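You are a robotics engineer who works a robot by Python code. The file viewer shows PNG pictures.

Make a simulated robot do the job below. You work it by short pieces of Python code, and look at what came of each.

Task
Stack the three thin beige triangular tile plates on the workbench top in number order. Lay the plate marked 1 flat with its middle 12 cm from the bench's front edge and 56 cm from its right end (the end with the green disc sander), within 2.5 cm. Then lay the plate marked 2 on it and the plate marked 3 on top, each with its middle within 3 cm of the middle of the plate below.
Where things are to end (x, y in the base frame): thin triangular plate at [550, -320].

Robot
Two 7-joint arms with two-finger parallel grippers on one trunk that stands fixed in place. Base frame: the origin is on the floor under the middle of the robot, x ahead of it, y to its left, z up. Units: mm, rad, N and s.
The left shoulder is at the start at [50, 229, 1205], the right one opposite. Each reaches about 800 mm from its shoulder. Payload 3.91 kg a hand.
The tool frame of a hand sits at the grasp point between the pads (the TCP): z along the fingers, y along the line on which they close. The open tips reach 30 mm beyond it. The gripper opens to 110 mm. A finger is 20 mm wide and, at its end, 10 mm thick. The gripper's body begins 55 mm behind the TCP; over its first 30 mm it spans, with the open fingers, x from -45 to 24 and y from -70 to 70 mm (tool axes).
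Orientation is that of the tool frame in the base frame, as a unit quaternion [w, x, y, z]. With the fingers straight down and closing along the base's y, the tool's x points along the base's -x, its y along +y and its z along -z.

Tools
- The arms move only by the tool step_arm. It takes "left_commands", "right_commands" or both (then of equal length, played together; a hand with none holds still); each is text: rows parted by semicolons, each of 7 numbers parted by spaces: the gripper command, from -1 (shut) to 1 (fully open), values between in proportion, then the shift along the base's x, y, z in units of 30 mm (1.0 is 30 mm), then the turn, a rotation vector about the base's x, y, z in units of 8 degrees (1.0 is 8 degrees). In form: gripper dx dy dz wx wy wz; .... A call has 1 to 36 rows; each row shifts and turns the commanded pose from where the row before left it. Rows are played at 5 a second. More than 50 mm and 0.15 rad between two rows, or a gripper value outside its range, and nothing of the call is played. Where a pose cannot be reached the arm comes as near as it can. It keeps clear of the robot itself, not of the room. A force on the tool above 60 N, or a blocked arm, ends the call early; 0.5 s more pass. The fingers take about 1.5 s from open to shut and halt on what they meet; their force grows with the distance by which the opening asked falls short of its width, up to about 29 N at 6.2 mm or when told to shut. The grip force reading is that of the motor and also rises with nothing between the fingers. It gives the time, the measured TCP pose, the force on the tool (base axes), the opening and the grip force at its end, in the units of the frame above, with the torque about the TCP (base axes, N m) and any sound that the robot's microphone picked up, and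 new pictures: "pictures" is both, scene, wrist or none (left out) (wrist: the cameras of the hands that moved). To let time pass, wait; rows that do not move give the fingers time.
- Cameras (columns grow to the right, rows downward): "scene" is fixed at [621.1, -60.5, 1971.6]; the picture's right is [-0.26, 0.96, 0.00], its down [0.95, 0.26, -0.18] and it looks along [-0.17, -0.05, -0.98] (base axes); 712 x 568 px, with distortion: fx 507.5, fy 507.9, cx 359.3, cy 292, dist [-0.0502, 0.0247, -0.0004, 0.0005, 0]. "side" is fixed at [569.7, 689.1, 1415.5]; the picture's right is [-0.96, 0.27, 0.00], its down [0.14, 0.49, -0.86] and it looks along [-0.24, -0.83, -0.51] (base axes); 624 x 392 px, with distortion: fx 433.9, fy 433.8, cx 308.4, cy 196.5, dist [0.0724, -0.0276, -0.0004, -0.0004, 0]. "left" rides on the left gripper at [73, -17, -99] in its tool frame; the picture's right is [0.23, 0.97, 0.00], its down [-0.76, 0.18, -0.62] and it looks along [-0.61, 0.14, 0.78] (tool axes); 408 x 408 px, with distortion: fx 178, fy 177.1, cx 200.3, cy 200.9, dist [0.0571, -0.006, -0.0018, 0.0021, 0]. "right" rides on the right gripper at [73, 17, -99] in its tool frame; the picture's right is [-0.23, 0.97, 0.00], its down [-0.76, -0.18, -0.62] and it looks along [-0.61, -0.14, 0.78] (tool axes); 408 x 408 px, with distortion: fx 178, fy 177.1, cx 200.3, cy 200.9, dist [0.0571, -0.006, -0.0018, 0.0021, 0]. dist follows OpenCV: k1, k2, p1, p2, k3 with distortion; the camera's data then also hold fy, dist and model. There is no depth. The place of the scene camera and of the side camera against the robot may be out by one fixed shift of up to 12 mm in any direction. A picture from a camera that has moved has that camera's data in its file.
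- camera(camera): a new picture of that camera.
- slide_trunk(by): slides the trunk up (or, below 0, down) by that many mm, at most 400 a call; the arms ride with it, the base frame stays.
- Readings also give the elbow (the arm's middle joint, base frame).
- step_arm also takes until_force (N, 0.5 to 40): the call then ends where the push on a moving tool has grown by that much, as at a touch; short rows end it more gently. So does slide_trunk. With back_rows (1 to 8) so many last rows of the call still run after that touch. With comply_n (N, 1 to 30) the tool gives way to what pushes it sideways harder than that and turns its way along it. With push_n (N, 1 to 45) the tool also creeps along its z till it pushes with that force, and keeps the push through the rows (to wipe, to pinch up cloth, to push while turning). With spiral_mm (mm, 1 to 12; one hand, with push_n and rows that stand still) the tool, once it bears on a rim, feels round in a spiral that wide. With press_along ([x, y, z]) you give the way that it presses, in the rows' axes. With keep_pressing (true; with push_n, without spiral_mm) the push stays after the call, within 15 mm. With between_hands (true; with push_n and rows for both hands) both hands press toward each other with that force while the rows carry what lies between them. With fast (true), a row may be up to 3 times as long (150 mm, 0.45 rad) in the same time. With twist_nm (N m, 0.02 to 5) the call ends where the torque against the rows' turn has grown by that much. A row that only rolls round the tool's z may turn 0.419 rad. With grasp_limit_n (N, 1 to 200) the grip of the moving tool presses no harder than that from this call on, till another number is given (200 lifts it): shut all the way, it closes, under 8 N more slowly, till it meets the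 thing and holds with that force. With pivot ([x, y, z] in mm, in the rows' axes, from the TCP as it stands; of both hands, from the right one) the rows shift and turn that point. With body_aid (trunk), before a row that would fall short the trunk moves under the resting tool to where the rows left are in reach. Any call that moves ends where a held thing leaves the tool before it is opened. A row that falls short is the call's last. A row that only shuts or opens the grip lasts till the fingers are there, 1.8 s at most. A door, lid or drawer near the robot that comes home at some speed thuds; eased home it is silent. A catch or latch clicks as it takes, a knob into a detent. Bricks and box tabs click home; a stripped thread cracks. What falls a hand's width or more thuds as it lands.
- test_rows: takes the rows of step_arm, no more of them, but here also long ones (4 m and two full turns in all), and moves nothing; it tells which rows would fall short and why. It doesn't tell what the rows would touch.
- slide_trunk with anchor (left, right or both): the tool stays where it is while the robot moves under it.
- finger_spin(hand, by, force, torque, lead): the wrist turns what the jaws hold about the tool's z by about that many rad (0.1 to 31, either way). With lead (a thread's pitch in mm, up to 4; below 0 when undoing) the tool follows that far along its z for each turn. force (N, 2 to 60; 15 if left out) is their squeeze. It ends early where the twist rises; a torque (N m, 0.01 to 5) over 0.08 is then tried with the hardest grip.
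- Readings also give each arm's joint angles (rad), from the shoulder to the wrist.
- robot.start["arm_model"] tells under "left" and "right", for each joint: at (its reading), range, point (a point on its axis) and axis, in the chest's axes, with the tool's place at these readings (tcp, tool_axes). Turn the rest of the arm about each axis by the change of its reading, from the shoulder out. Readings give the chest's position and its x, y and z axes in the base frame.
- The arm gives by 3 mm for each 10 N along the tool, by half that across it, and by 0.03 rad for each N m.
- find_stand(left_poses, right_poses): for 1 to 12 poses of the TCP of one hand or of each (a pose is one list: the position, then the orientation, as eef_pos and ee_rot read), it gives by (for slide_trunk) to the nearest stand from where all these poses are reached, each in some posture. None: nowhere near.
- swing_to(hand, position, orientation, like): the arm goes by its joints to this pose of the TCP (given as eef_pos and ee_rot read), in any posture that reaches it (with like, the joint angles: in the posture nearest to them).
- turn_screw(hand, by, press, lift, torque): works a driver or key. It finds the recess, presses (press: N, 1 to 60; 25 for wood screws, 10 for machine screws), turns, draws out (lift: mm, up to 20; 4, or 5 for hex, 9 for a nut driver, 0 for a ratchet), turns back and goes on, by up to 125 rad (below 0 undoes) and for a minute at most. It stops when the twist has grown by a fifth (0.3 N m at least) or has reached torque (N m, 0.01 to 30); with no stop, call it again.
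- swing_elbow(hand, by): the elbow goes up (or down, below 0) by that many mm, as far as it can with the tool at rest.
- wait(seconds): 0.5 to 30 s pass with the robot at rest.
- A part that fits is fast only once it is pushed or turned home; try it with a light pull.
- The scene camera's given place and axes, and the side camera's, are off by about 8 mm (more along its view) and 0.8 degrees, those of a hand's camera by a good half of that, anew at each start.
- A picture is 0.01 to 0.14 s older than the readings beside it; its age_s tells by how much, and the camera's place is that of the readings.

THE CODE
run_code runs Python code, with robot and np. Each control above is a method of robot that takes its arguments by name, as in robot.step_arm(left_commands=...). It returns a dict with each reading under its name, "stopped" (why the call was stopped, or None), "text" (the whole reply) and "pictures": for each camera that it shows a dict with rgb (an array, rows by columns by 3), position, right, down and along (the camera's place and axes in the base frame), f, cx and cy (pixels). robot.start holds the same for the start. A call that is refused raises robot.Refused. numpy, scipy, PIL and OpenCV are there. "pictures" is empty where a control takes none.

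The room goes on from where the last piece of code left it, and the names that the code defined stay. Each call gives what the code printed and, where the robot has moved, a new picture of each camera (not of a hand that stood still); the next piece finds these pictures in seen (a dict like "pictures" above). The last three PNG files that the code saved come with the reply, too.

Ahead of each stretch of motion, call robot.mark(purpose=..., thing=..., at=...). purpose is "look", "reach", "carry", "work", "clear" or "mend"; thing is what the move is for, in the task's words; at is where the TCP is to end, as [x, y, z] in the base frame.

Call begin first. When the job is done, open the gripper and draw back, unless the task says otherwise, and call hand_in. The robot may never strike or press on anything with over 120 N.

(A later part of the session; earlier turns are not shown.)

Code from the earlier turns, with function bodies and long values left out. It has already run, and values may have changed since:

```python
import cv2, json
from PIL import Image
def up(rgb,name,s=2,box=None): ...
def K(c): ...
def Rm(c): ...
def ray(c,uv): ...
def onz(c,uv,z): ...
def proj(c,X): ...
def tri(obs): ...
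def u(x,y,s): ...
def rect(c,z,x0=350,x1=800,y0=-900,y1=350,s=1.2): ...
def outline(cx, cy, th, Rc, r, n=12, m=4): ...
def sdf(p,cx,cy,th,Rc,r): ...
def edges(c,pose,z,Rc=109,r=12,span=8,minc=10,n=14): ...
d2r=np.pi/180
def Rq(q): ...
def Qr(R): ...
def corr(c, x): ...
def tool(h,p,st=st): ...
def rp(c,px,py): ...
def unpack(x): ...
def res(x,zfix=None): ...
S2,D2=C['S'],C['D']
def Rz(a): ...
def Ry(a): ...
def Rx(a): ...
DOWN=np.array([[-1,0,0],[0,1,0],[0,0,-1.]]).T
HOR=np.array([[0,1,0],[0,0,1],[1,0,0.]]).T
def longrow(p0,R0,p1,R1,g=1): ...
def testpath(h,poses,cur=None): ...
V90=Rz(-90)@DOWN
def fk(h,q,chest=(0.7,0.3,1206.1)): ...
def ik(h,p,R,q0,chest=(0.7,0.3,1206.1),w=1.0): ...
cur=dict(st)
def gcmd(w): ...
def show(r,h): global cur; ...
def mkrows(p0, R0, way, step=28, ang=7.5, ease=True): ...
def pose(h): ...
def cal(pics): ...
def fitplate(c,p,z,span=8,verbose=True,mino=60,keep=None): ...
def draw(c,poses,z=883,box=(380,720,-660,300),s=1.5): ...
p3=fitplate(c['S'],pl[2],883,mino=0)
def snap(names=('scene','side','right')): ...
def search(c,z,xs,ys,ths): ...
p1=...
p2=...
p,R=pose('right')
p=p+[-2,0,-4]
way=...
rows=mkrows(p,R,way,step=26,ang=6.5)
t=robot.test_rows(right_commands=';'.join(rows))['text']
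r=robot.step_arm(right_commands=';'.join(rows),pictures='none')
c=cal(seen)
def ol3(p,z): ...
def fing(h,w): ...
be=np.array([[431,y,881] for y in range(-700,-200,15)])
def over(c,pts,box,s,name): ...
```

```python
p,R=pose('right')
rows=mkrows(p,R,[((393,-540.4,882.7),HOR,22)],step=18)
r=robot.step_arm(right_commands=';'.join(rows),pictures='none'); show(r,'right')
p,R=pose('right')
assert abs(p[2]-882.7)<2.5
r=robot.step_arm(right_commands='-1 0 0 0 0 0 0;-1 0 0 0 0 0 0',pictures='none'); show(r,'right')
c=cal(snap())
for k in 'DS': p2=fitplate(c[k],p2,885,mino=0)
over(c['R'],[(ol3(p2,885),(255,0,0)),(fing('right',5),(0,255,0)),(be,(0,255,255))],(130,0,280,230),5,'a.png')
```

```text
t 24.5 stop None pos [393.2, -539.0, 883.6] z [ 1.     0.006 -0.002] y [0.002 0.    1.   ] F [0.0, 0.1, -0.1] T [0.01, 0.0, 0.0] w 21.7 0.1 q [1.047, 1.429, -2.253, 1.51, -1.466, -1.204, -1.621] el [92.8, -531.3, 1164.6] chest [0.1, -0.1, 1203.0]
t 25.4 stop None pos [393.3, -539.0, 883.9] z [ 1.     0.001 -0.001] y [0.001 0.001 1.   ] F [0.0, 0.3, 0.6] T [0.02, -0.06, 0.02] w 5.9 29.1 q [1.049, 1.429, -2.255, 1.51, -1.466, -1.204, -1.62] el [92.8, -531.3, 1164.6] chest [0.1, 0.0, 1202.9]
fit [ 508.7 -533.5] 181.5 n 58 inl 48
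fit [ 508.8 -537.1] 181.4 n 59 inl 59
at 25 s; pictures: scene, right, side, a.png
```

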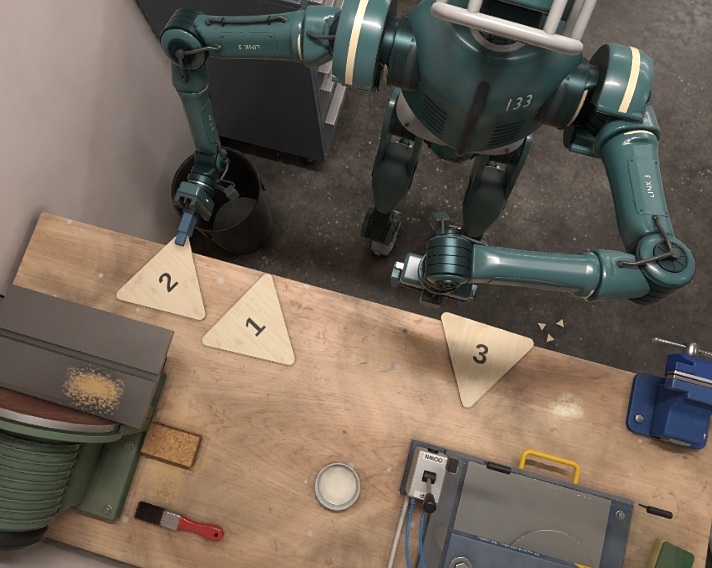

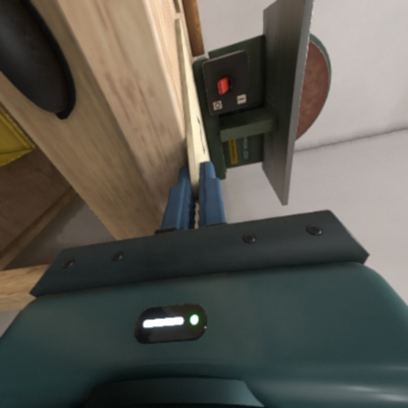

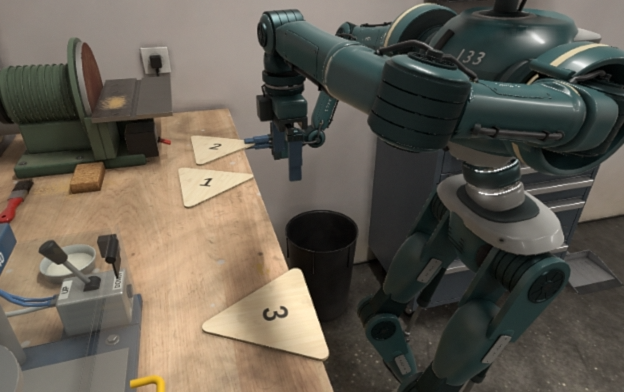

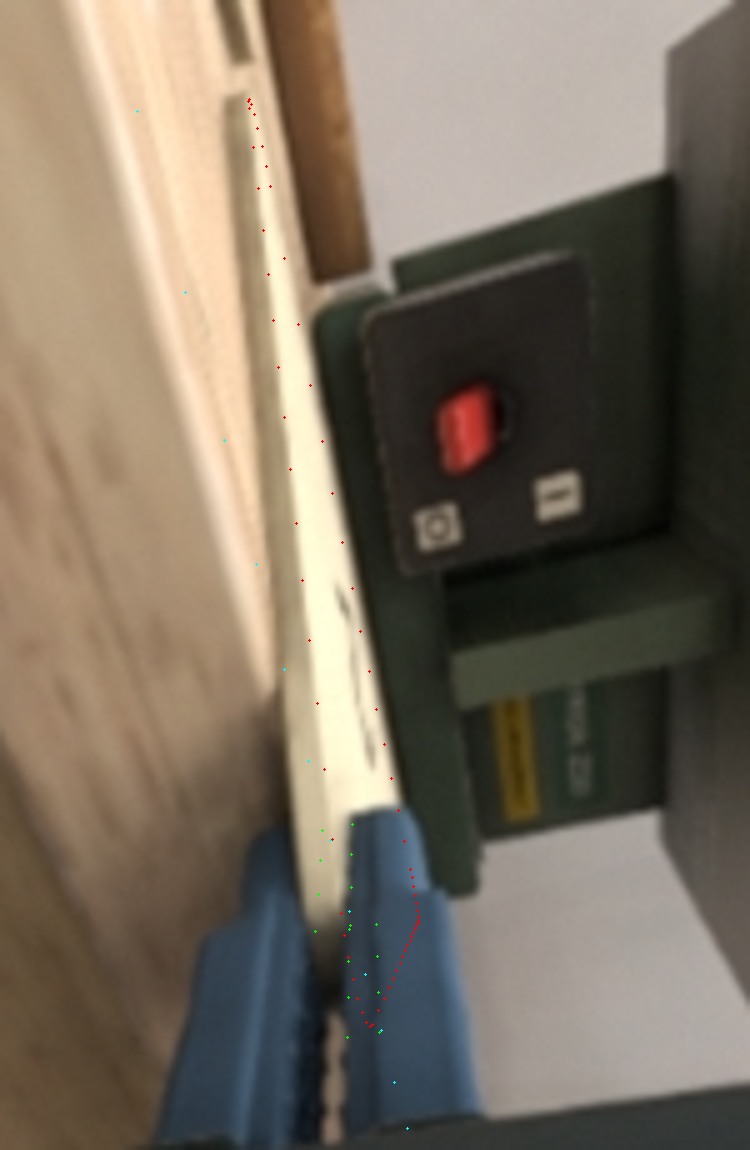

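```python
robot.mark(purpose='carry',thing='plate marked 2',at=[393.5,-324.5,889.5])
p,R=pose('right'); pg=p.copy(); Rg=R.copy()
rows=mkrows(p,R,[(p+[0,0,12],R,0),(p+[0,6,27],R,0)],step=12)
r=robot.step_arm(right_commands=';'.join(rows),pictures='none'); show(r,'right')
c=cal(snap())
zz=pose('right')[0][2]+2
pS=fitplate(c['S'],p2+[0,6,0],zz,mino=0); pD=fitplate(c['D'],p2+[0,8,0],zz,mino=0)
over(c['R'],[(ol3(pS,zz),(255,0,0)),(be,(0,255,255))],(130,0,280,230),5,'a.png')
over(c['D'],[(ol3(pS,zz),(255,0,0))],(170,100,350,220),7,'b.png')
```

```text
t 26.7 stop None pos [395.6, -533.5, 911.3] z [ 1.     0.003 -0.001] y [ 0.001 -0.003  1.   ] F [0.1, 0.4, -1.5] T [0.01, 0.12, -0.02] w 5.9 28.8 q [1.101, 1.532, -2.208, 1.621, -1.51, -1.108, -1.658] el [69.0, -539.4, 1181.8] chest [0.2, -0.1, 1202.8]
fit [ 509.9 -531.7] 181.4 n 59 inl 59
fit [ 509.7 -527.2] 181.3 n 58 inl 40
at 27 s; pictures: scene, right, side, a.png, b.png
```

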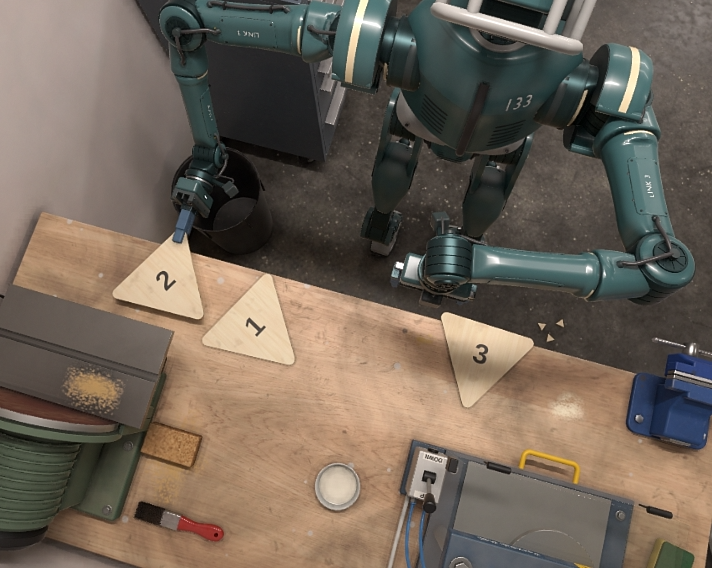

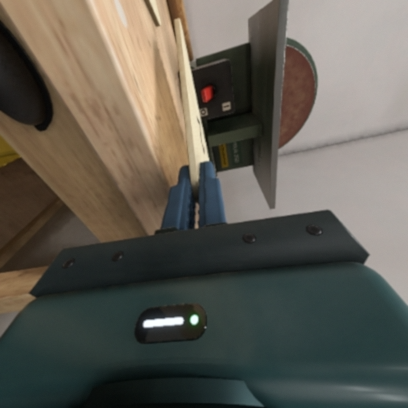

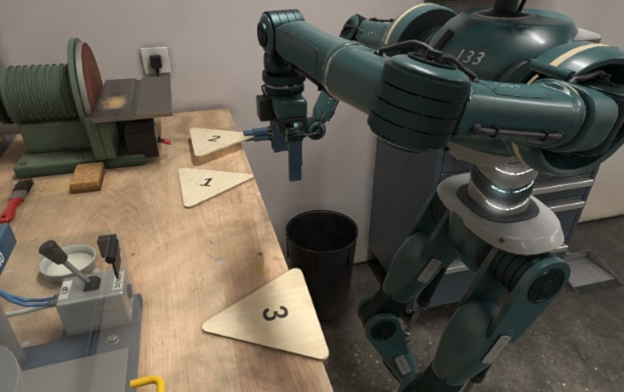

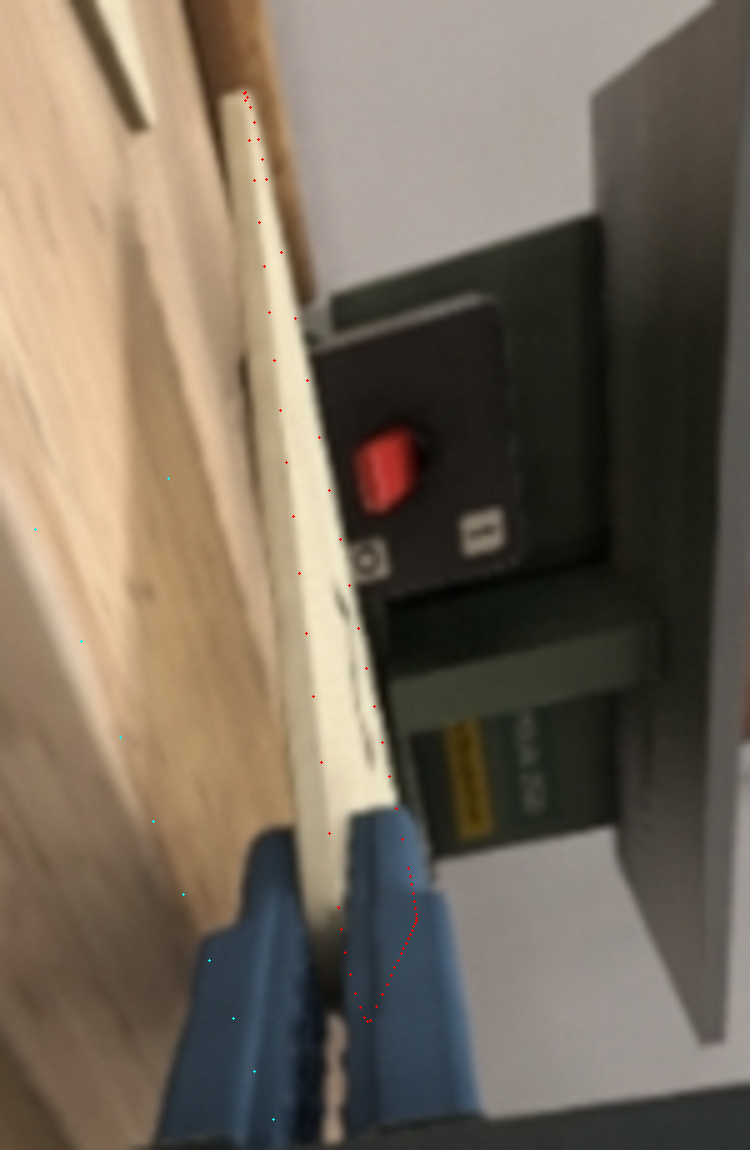

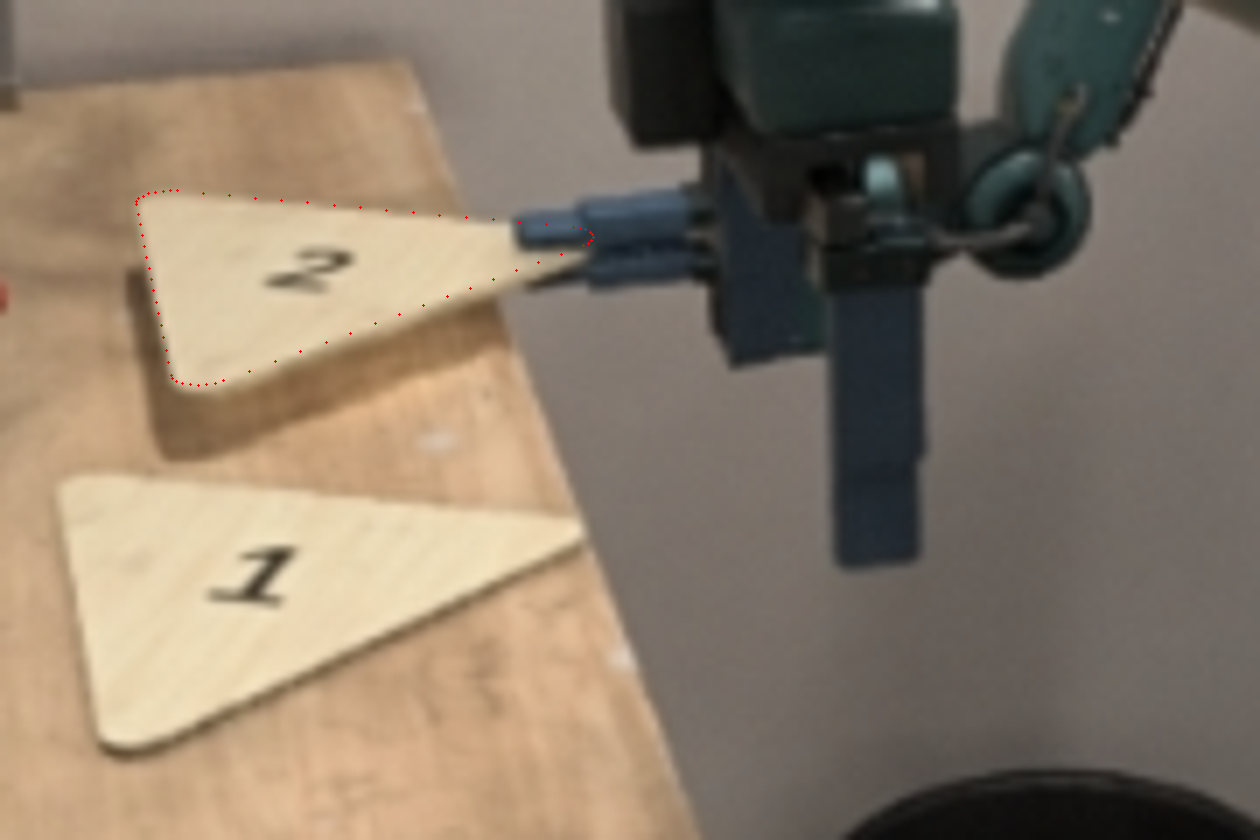

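```python
p,R=pose('right')
R1=Rz(1.1)@R
rows=mkrows(p,R,[((394,-480,914),R,0),((394,-345,912),R1,0),((394,-326.5,903),R1,0),((394,-326.5,895),R1,0)],step=24)
print(len(rows),robot.test_rows(right_commands=';'.join(rows))['text'])
r=robot.step_arm(right_commands=';'.join(rows),pictures='none'); show(r,'right')
c=cal(snap())
zz=pose('right')[0][2]+2
pS=fitplate(c['S'],(509,-323,182.5*d2r),zz,mino=0)
over(c['R'],[(ol3(pS,zz),(255,0,0)),(ol3(p1,885),(0,255,0)),(be,(0,255,255))],(130,0,280,230),5,'a.png')
over(c['D'],[(ol3(pS,zz),(255,0,0)),(ol3(p1,885),(0,255,0))],(170,130,350,250),7,'b.png')
```

```text
11 every row is in reach
t 29.3 stop None pos [392.7, -327.3, 892.8] z [1.    0.014 0.002] y [-0.002 -0.004  1.   ] F [-0.8, -0.1, -0.3] T [0.0, 0.1, -0.01] w 5.9 28.8 q [0.929, 1.22, -2.124, 2.011, -1.176, -1.384, -2.307] el [141.4, -515.7, 1123.5] chest [0.2, -0.2, 1202.9]
fit [ 508.1 -324.4] 182.1 n 60 inl 60
at 29 s; pictures: scene, right, side, a.png, b.png
```

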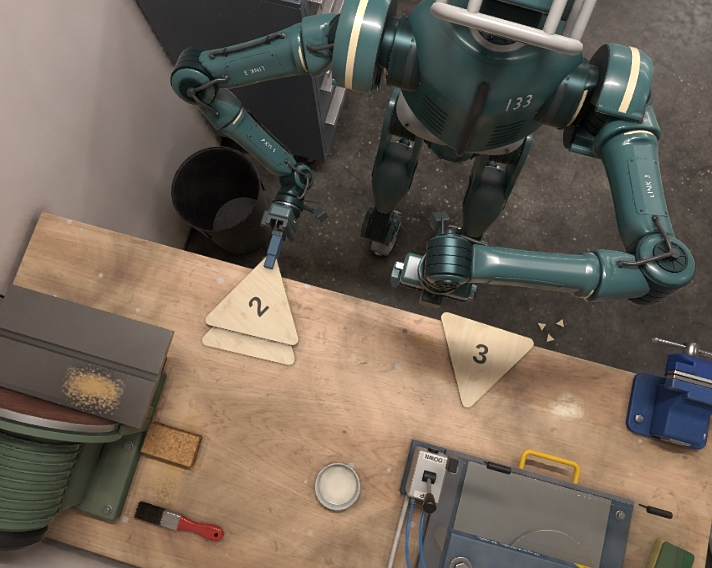

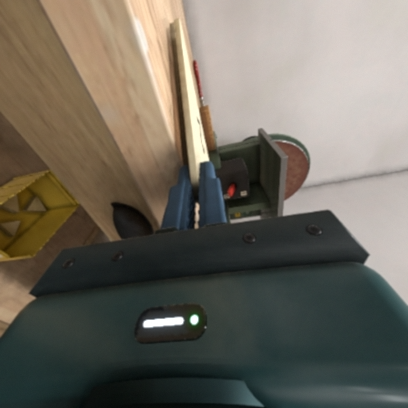

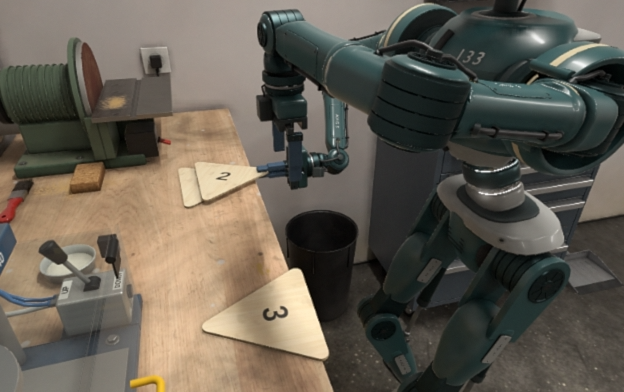

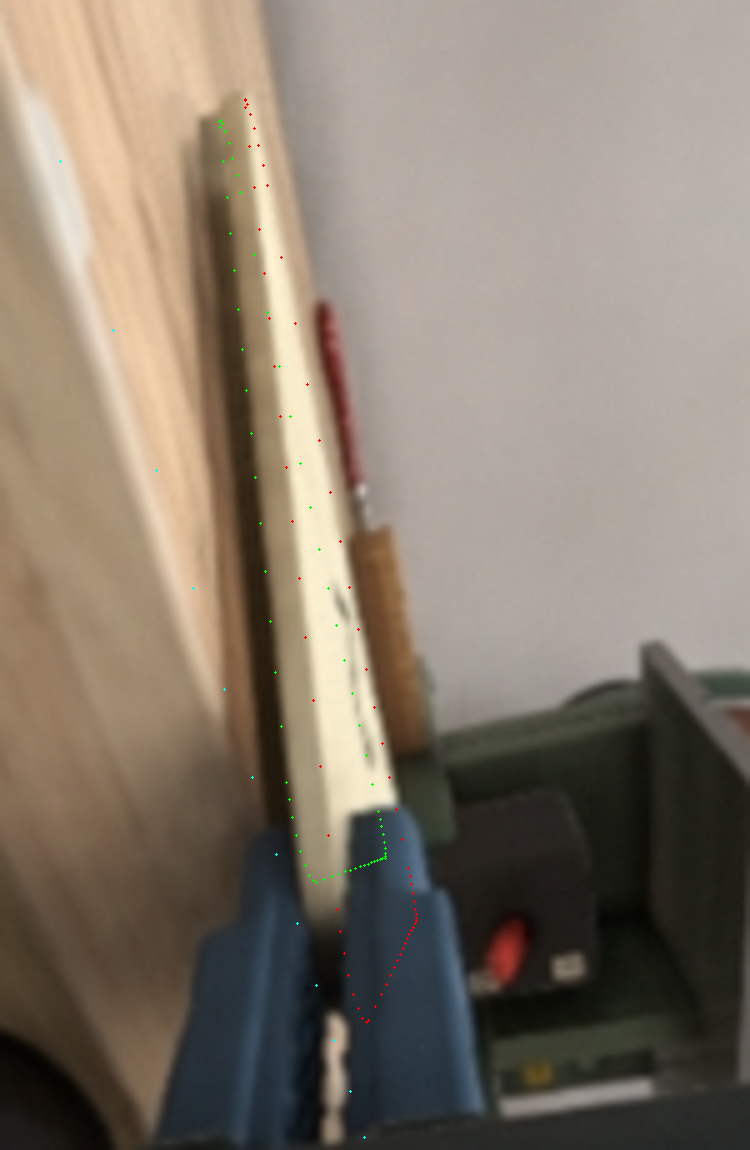

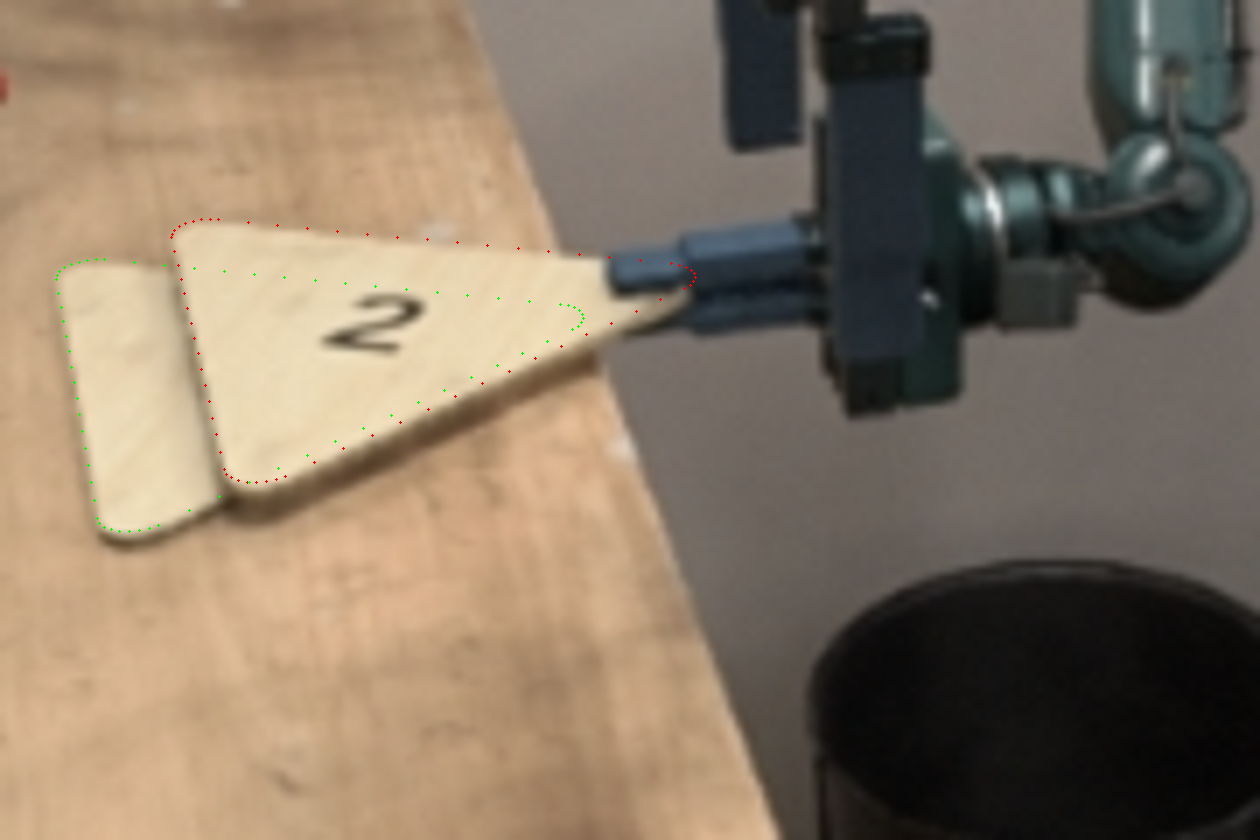

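```python
r=robot.step_arm(right_commands='-1 0.02 0.03 -0.06 0 0 0;-1 0.01 0.02 -0.04 0 0 0;-1 0 0 0 0 0 0',pictures='none'); show(r,'right')
robot.mark(purpose='clear',thing='plate marked 2',at=[352,-326,876])
g=gcmd(20)
p,R=pose('right')
rows=[f'{g:.3f} 0 0 0 0 0 0']+mkrows(p,R,[((358,p[1],p[2]),R,20),((351,p[1],884),R,20),((352,p[1],876),R,20)],step=16)
r=robot.step_arm(right_commands=';'.join(rows),pictures='none'); show(r,'right')
c=cal(snap())
p2=fitplate(c['S'],pS,891,mino=0)
over(c['R'],[(ol3(p2,891),(255,0,0)),(ol3(p1,885),(0,255,0)),(fing('right',20),(0,255,255))],(130,0,280,230),5,'a.png')
over(c['D'],[(ol3(p2,891),(255,0,0)),(ol3(p1,885),(0,255,0)),(fing('right',20),(0,255,255))],(170,130,350,250),7,'b.png')
```

```text
t 30.1 stop None pos [391.5, -325.9, 890.0] z [ 1.     0.014 -0.002] y [ 0.002 -0.004  1.   ] F [-0.2, 0.0, -0.6] T [0.02, 0.11, 0.0] w 5.9 29.2 q [0.923, 1.211, -2.124, 2.005, -1.176, -1.388, -2.306] el [145.6, -513.0, 1119.9] chest [0.1, -0.1, 1202.9]
t 31.9 stop None pos [351.8, -325.6, 878.6] z [1.    0.014 0.002] y [-0.002 -0.004  1.   ] F [-0.2, 0.2, -0.2] T [0.01, 0.04, -0.01] w 20.4 0.2 q [0.831, 1.215, -2.152, 2.018, -1.253, -1.485, -2.3] el [134.5, -514.1, 1112.2] chest [0.1, -0.1, 1202.9]
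fit [ 507.9 -322.9] 182.2 n 66 inl 66
at 32 s; pictures: scene, right, side, a.png, b.png
```

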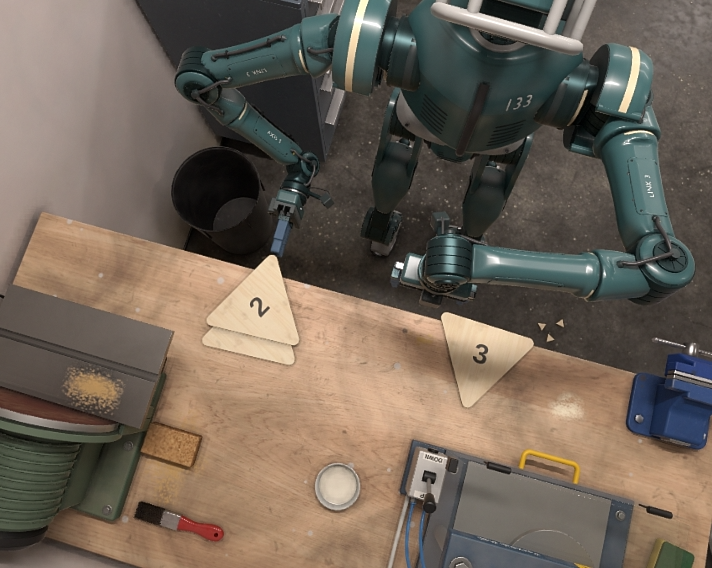

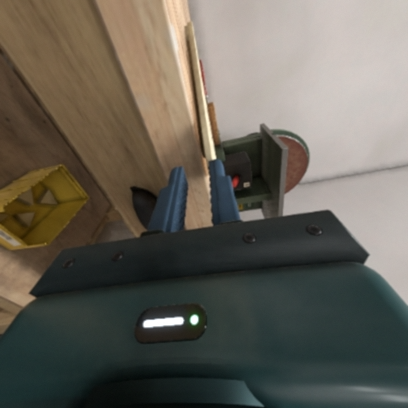

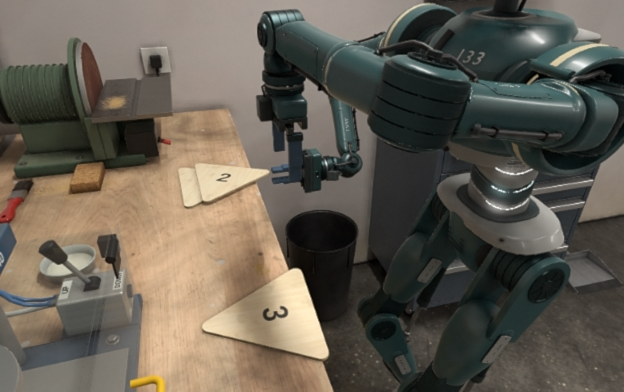

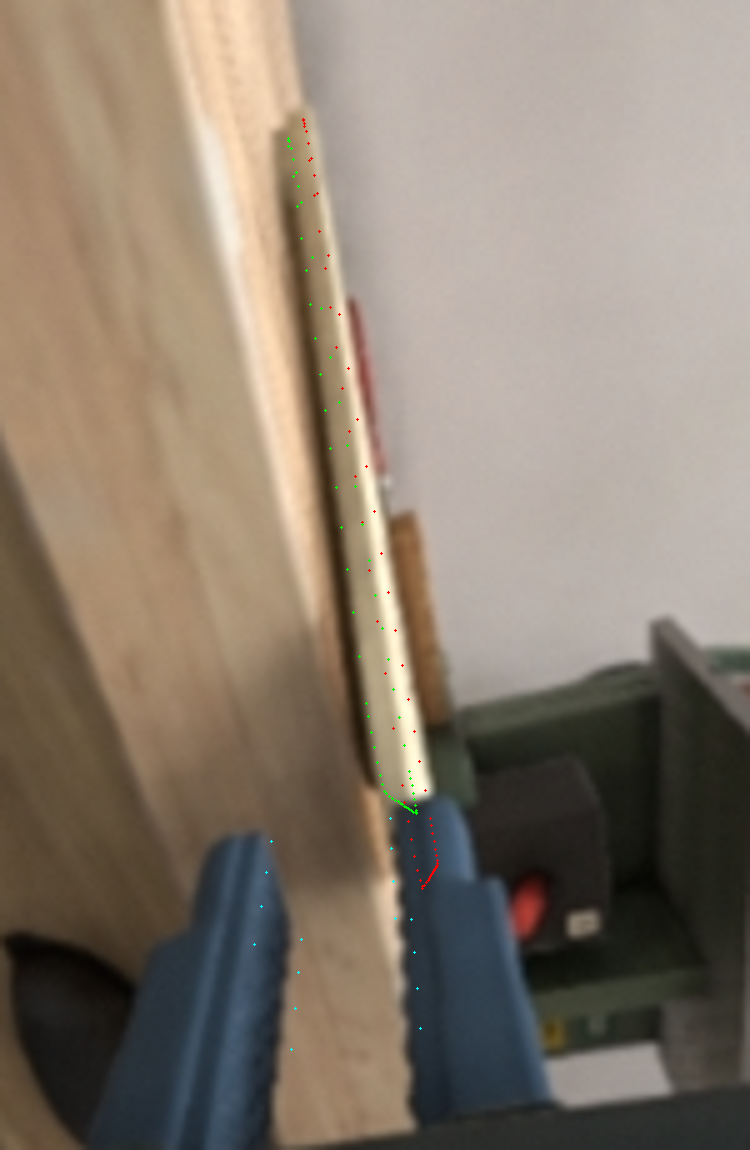

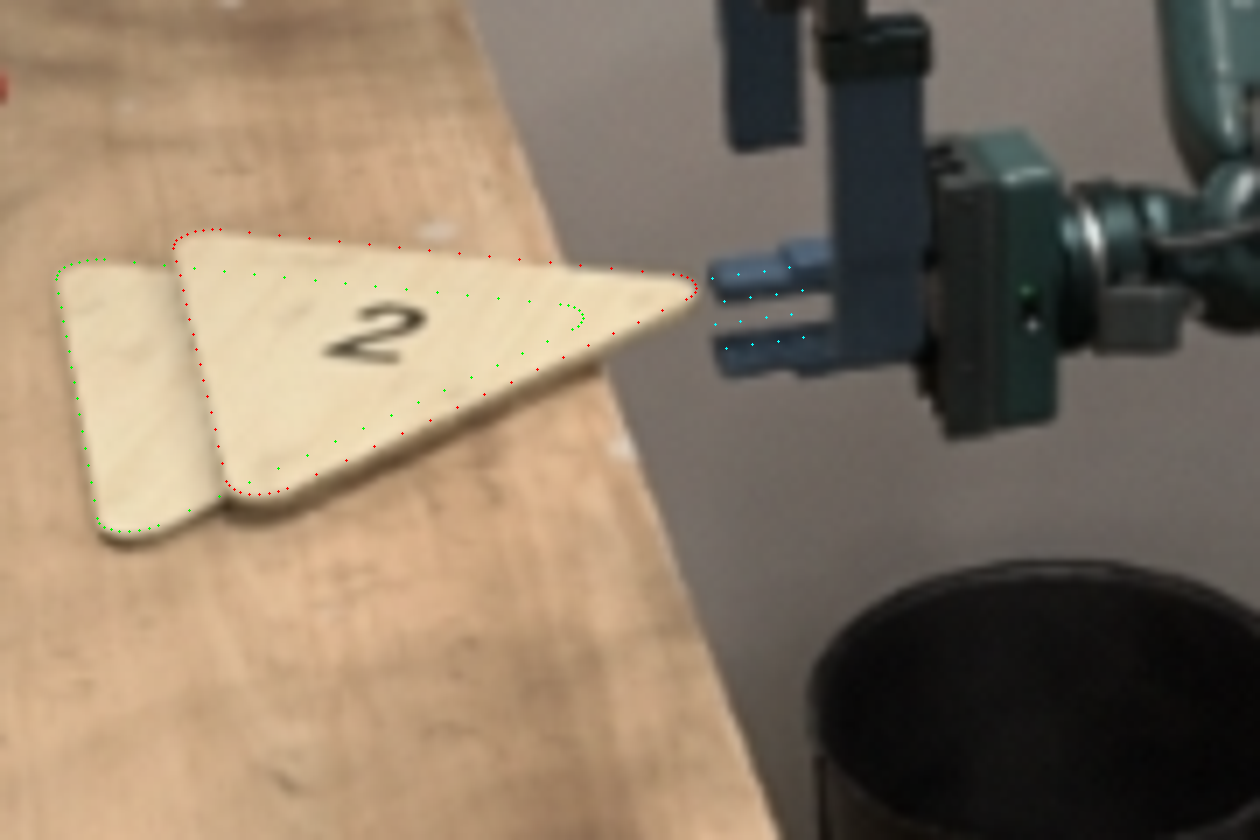

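```python
robot.mark(purpose='work',thing='plate marked 2',at=[398.5,-325,875])
p,R=pose('right')
rows=[longrow(p,R,(355,-326.5,875),R,g)]+mkrows((355,-326.5,875),R,[((398.5,-324.8,875),R,20)],step=5)
r=robot.step_arm(right_commands=';'.join(rows),until_force=5,pictures='none'); show(r,'right')
c=cal(snap())
p=search(c['S'],891,np.arange(505,556,2),np.arange(-335,-305,2),range(174,192,2)); p2=fitplate(c['S'],p,891,mino=0,span=3)
over(c['R'],[(ol3(p2,891),(255,0,0)),(ol3(p1,885),(0,255,0)),(fing('right',20),(0,255,255))],(130,0,280,230),5,'a.png')
over(c['D'],[(ol3(p2,891),(255,0,0)),(ol3(p1,885),(0,255,0)),(fing('right',20),(0,255,255))],(170,130,350,250),7,'b.png')
```

```text
t 34.4 stop None pos [400.1, -323.8, 874.3] z [1.    0.014 0.002] y [-0.002 -0.004  1.   ] F [0.1, 0.5, -1.2] T [-0.03, 0.06, -0.02] w 20.4 0.0 q [0.88, 1.166, -2.087, 1.936, -1.173, -1.388, -2.283] el [151.5, -509.8, 1105.9] chest [0.1, -0.1, 1202.9]
fit [ 548.3 -322.3] 181.7 n 66 inl 66
at 34 s; pictures: scene, right, side, a.png, b.png
```

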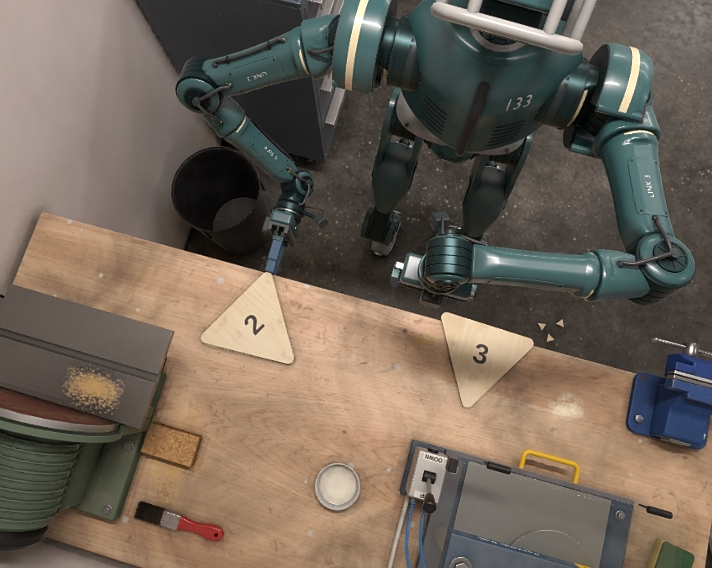

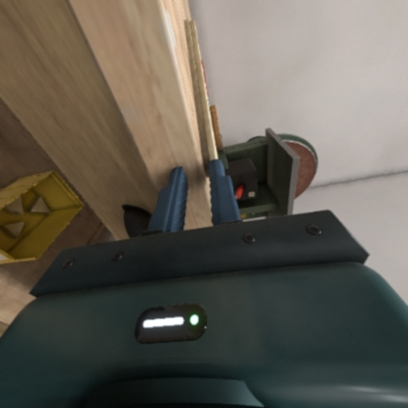

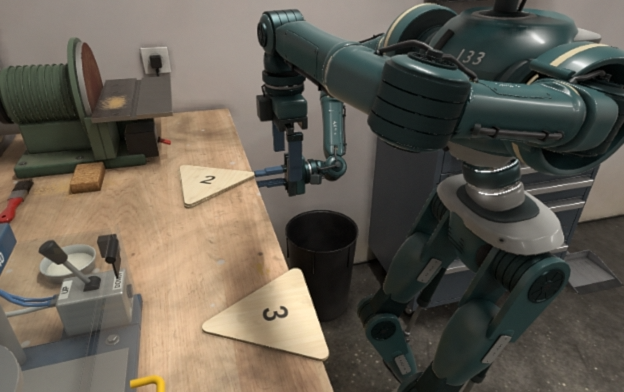

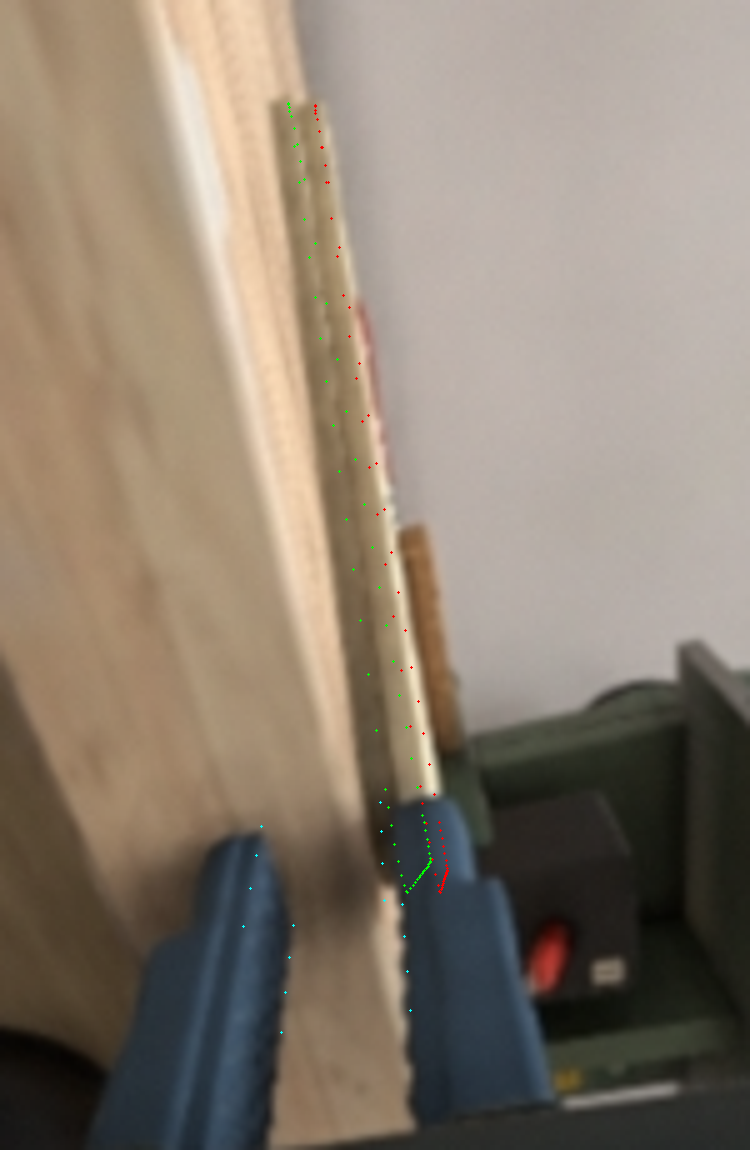

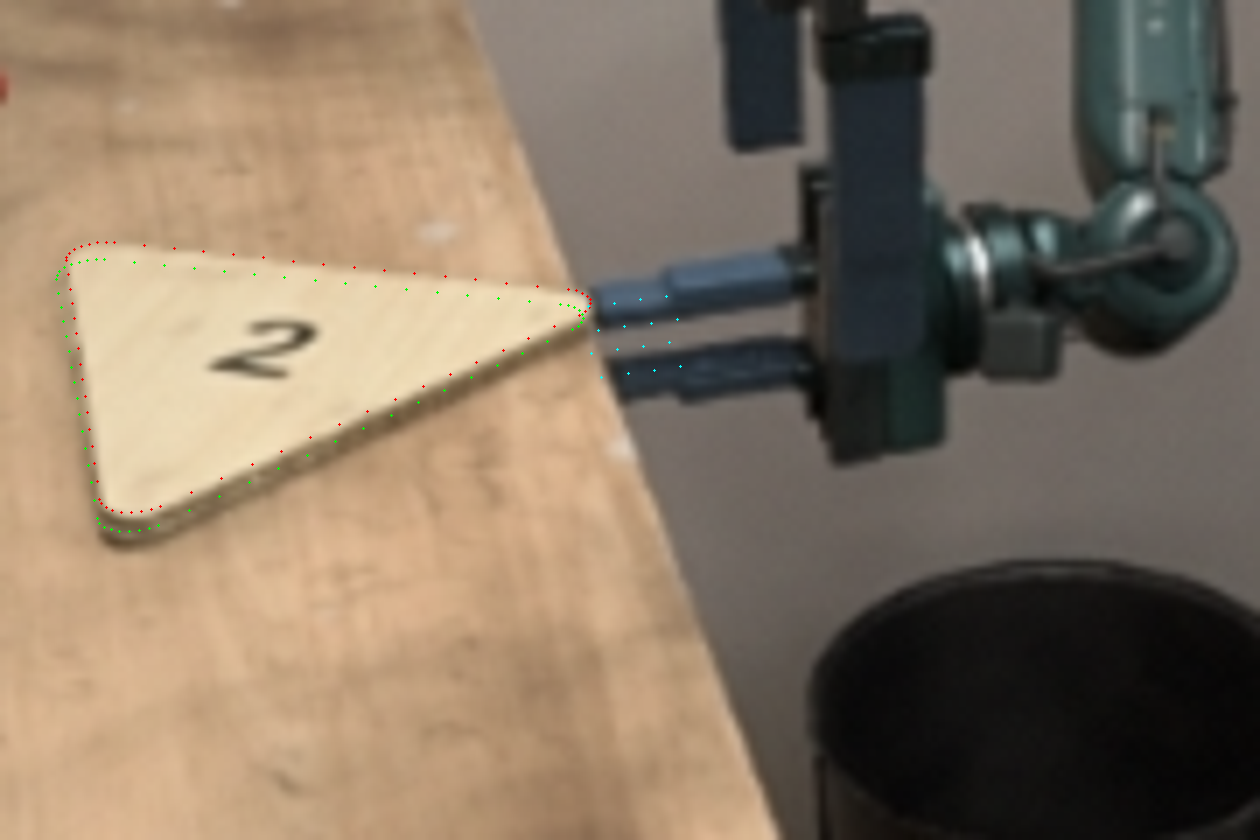

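```python
p3=fitplate(c['S'],p3,885,mino=0)
for y,yaw in ((-40,28),(0,28),(30,35),(-60,20)):
    Rr=Rz(yaw)@HOR; a=Rr[:,2]; T=np.array([394,y,883.5])
    print(y,yaw,testpath('right',[((360,-324,876),HOR),(T-55*a,Rr),(T,Rr),(T+[0,0,28],Rr),((394,-326,915),HOR),((394,-326,896),HOR),((350,-326,881),HOR),((399,-326,881),HOR)],cur))
print(testpath('left',[((480,150,990),Rz(18)@DOWN),((487,167,915),Rz(20)@DOWN),((502,15,915),Rz(-18)@DOWN),((490,60,1000),Rz(-10)@DOWN),((430,200,1060),DOWN)],cur))
print(cur['left_eef_pos'],cur['left_joint angles'],cur['left_elbow'])
print('lever',tri([(S2,u(857,1005,2)),(D2,u(130,630,2.5))]),'hinge',tri([(S2,u(995,935,2)),(D2,u(270,620,2.5))]))
```

```text
fit [479.5 166.8] -2.4 n 54 inl 54
-40 28 every row is in reach
0 28 every row is in reach
30 35 every row is in reach
-60 20 every row is in reach
every row is in reach
[417.4, 8.7, 1106.6] [1.808, 0.293, -1.559, 1.677, -1.337, 1.627, -1.749] [343.5, 299.7, 1273.7]
lever (array([ 779.9,  106.8, 1032.5]), [0.5, 0.5]) hinge (array([ 686.6,  196.6, 1085.6]), [1.6, 1.6])
at 34 s; pictures: scene, side
```

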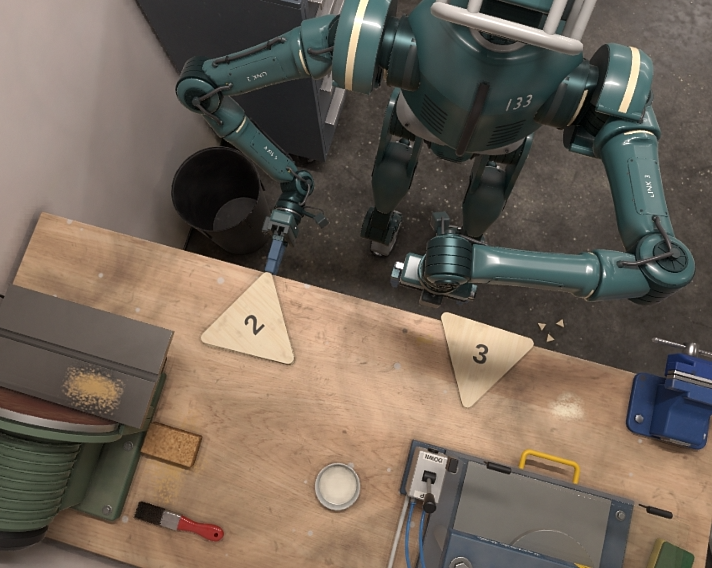

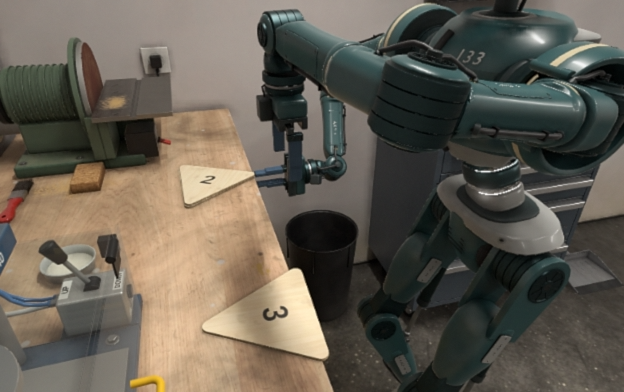

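```python
robot.mark(purpose='clear',thing='plate marked 2',at=[360,-322,876])
p,R=pose('right')
r=robot.step_arm(right_commands=';'.join(mkrows(p,R,[((360,-322,876),R,30)],step=22)),pictures='none'); show(r,'right')
robot.mark(purpose='reach',thing='plate marked 3',at=[487,167,915])
RL=Rz(20)@DOWN
rows=mkrows(*pose('left'),[((470,135,1010),Rz(16)@DOWN,70),((486,165,950),RL,70),((487,167,923),RL,70)],step=30)
r=robot.step_arm(left_commands=';'.join(rows),pictures='none'); show(r,'left')
c=cal(snap(('scene','side','left')))
for k in 'DLS': pp=fitplate(c[k],p3,885,mino=0)
```

```text
t 35.6 stop None pos [360.1, -321.7, 875.7] z [ 1.     0.014 -0.002] y [ 0.002 -0.004  1.   ] F [0.4, -1.5, -0.2] T [0.01, 0.01, 0.02] w 29.5 0.1 q [0.812, 1.204, -2.114, 2.005, -1.241, -1.466, -2.306] el [135.6, -513.0, 1109.9] chest [0.1, -0.1, 1202.9]
t 38.1 stop None pos [486.6, 166.8, 923.3] z [ 0.  0. -1.] y [-0.339  0.941  0.   ] F [-0.7, -0.1, -0.4] T [0.02, 0.03, -0.02] w 69.7 0.1 q [1.515, 0.641, -1.782, 1.613, -1.627, 1.328, -1.813] el [308.3, 398.3, 1188.7] chest [-0.5, -1.0, 1205.8]
fit [479.5 168.9] -2.4 n 45 inl 45
fit [480.1 169.1] -2.2 n 40 inl 34
fit [479.3 167. ] -2.3 n 40 inl 38
at 38 s; pictures: scene, right, left, side
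```

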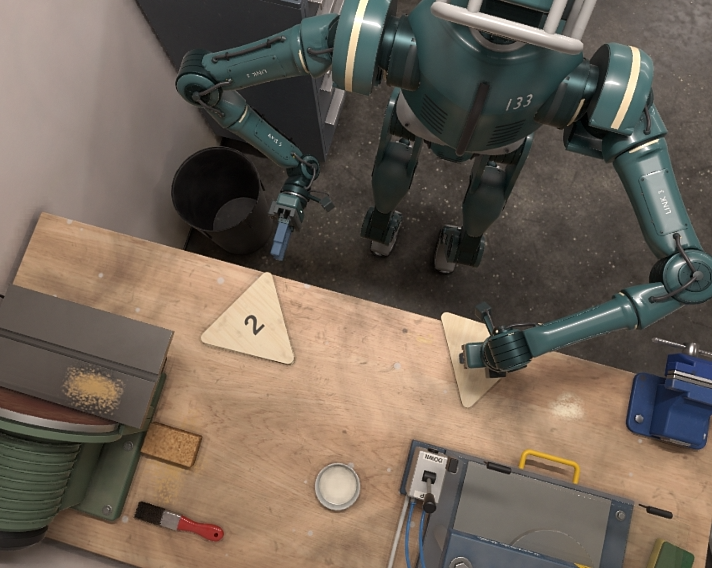

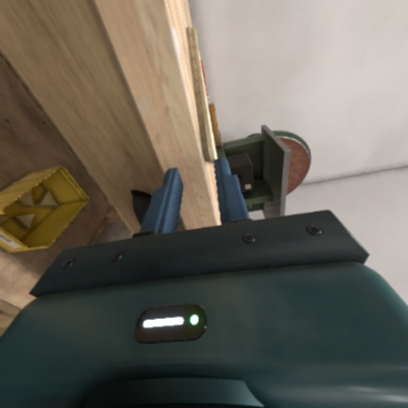

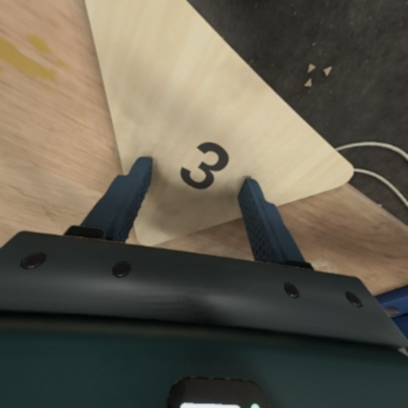

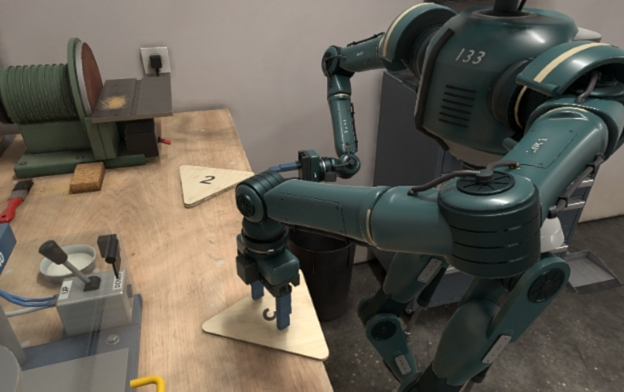

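```python
g=gcmd(70)
r=robot.step_arm(left_commands=f'{g:.3f} 0 0 -0.12 0 0 0;{g:.3f} 0 0 -0.06 0 0 0',pictures='none'); show(r,'left')
robot.mark(purpose='work',thing='plate marked 3',at=[501,25,915])
p,R=pose('left')
rows=[f'{g:.3f} 0 0 0 0 0 0']*4+mkrows(p,R,[((501,25,p[2]),Rz(-14)@DOWN,70)],step=9,ang=3)
r=robot.step_arm(left_commands=';'.join(rows),push_n=9,pictures='none'); show(r,'left')
c=cal(snap(('scene','side','left')))
for k in 'DLS':
    p=search(c[k],885,np.arange(470,520,3),np.arange(10,70,3),range(-44,-10,3)); p3=fitplate(c[k],p,885,span=5,mino=0)
Image.fromarray(np.vstack([draw(c[k],[p2,p3],z=885) for k in 'SDL'])).save('r1.png')
```

```text
t 38.8 stop None pos [486.2, 167.2, 916.8] z [ 0.  0. -1.] y [-0.339  0.941  0.   ] F [0.8, -0.7, 0.5] T [0.01, -0.02, 0.0] w 69.7 0.1 q [1.504, 0.639, -1.785, 1.611, -1.635, 1.319, -1.812] el [310.5, 398.4, 1183.5] chest [-0.5, -1.0, 1205.8]
t 43.6 stop None pos [502.4, 25.6, 915.9] z [ 0.  0. -1.] y [0.24  0.971 0.   ] F [-0.4, 0.8, 9.8] T [0.15, 0.05, 0.08] w 69.5 0.0 q [1.473, 0.225, -1.752, 1.325, -1.616, 1.351, -2.271] el [354.6, 277.9, 1171.2] chest [0.7, -0.2, 1206.4]
fit [496.6  31.9] -36.0 n 50 inl 45
fit [498.8  30.7] -36.3 n 27 inl 26
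fit [496.7  29.7] -35.9 n 45 inl 45
at 44 s; pictures: scene, left, side, r1.png
```

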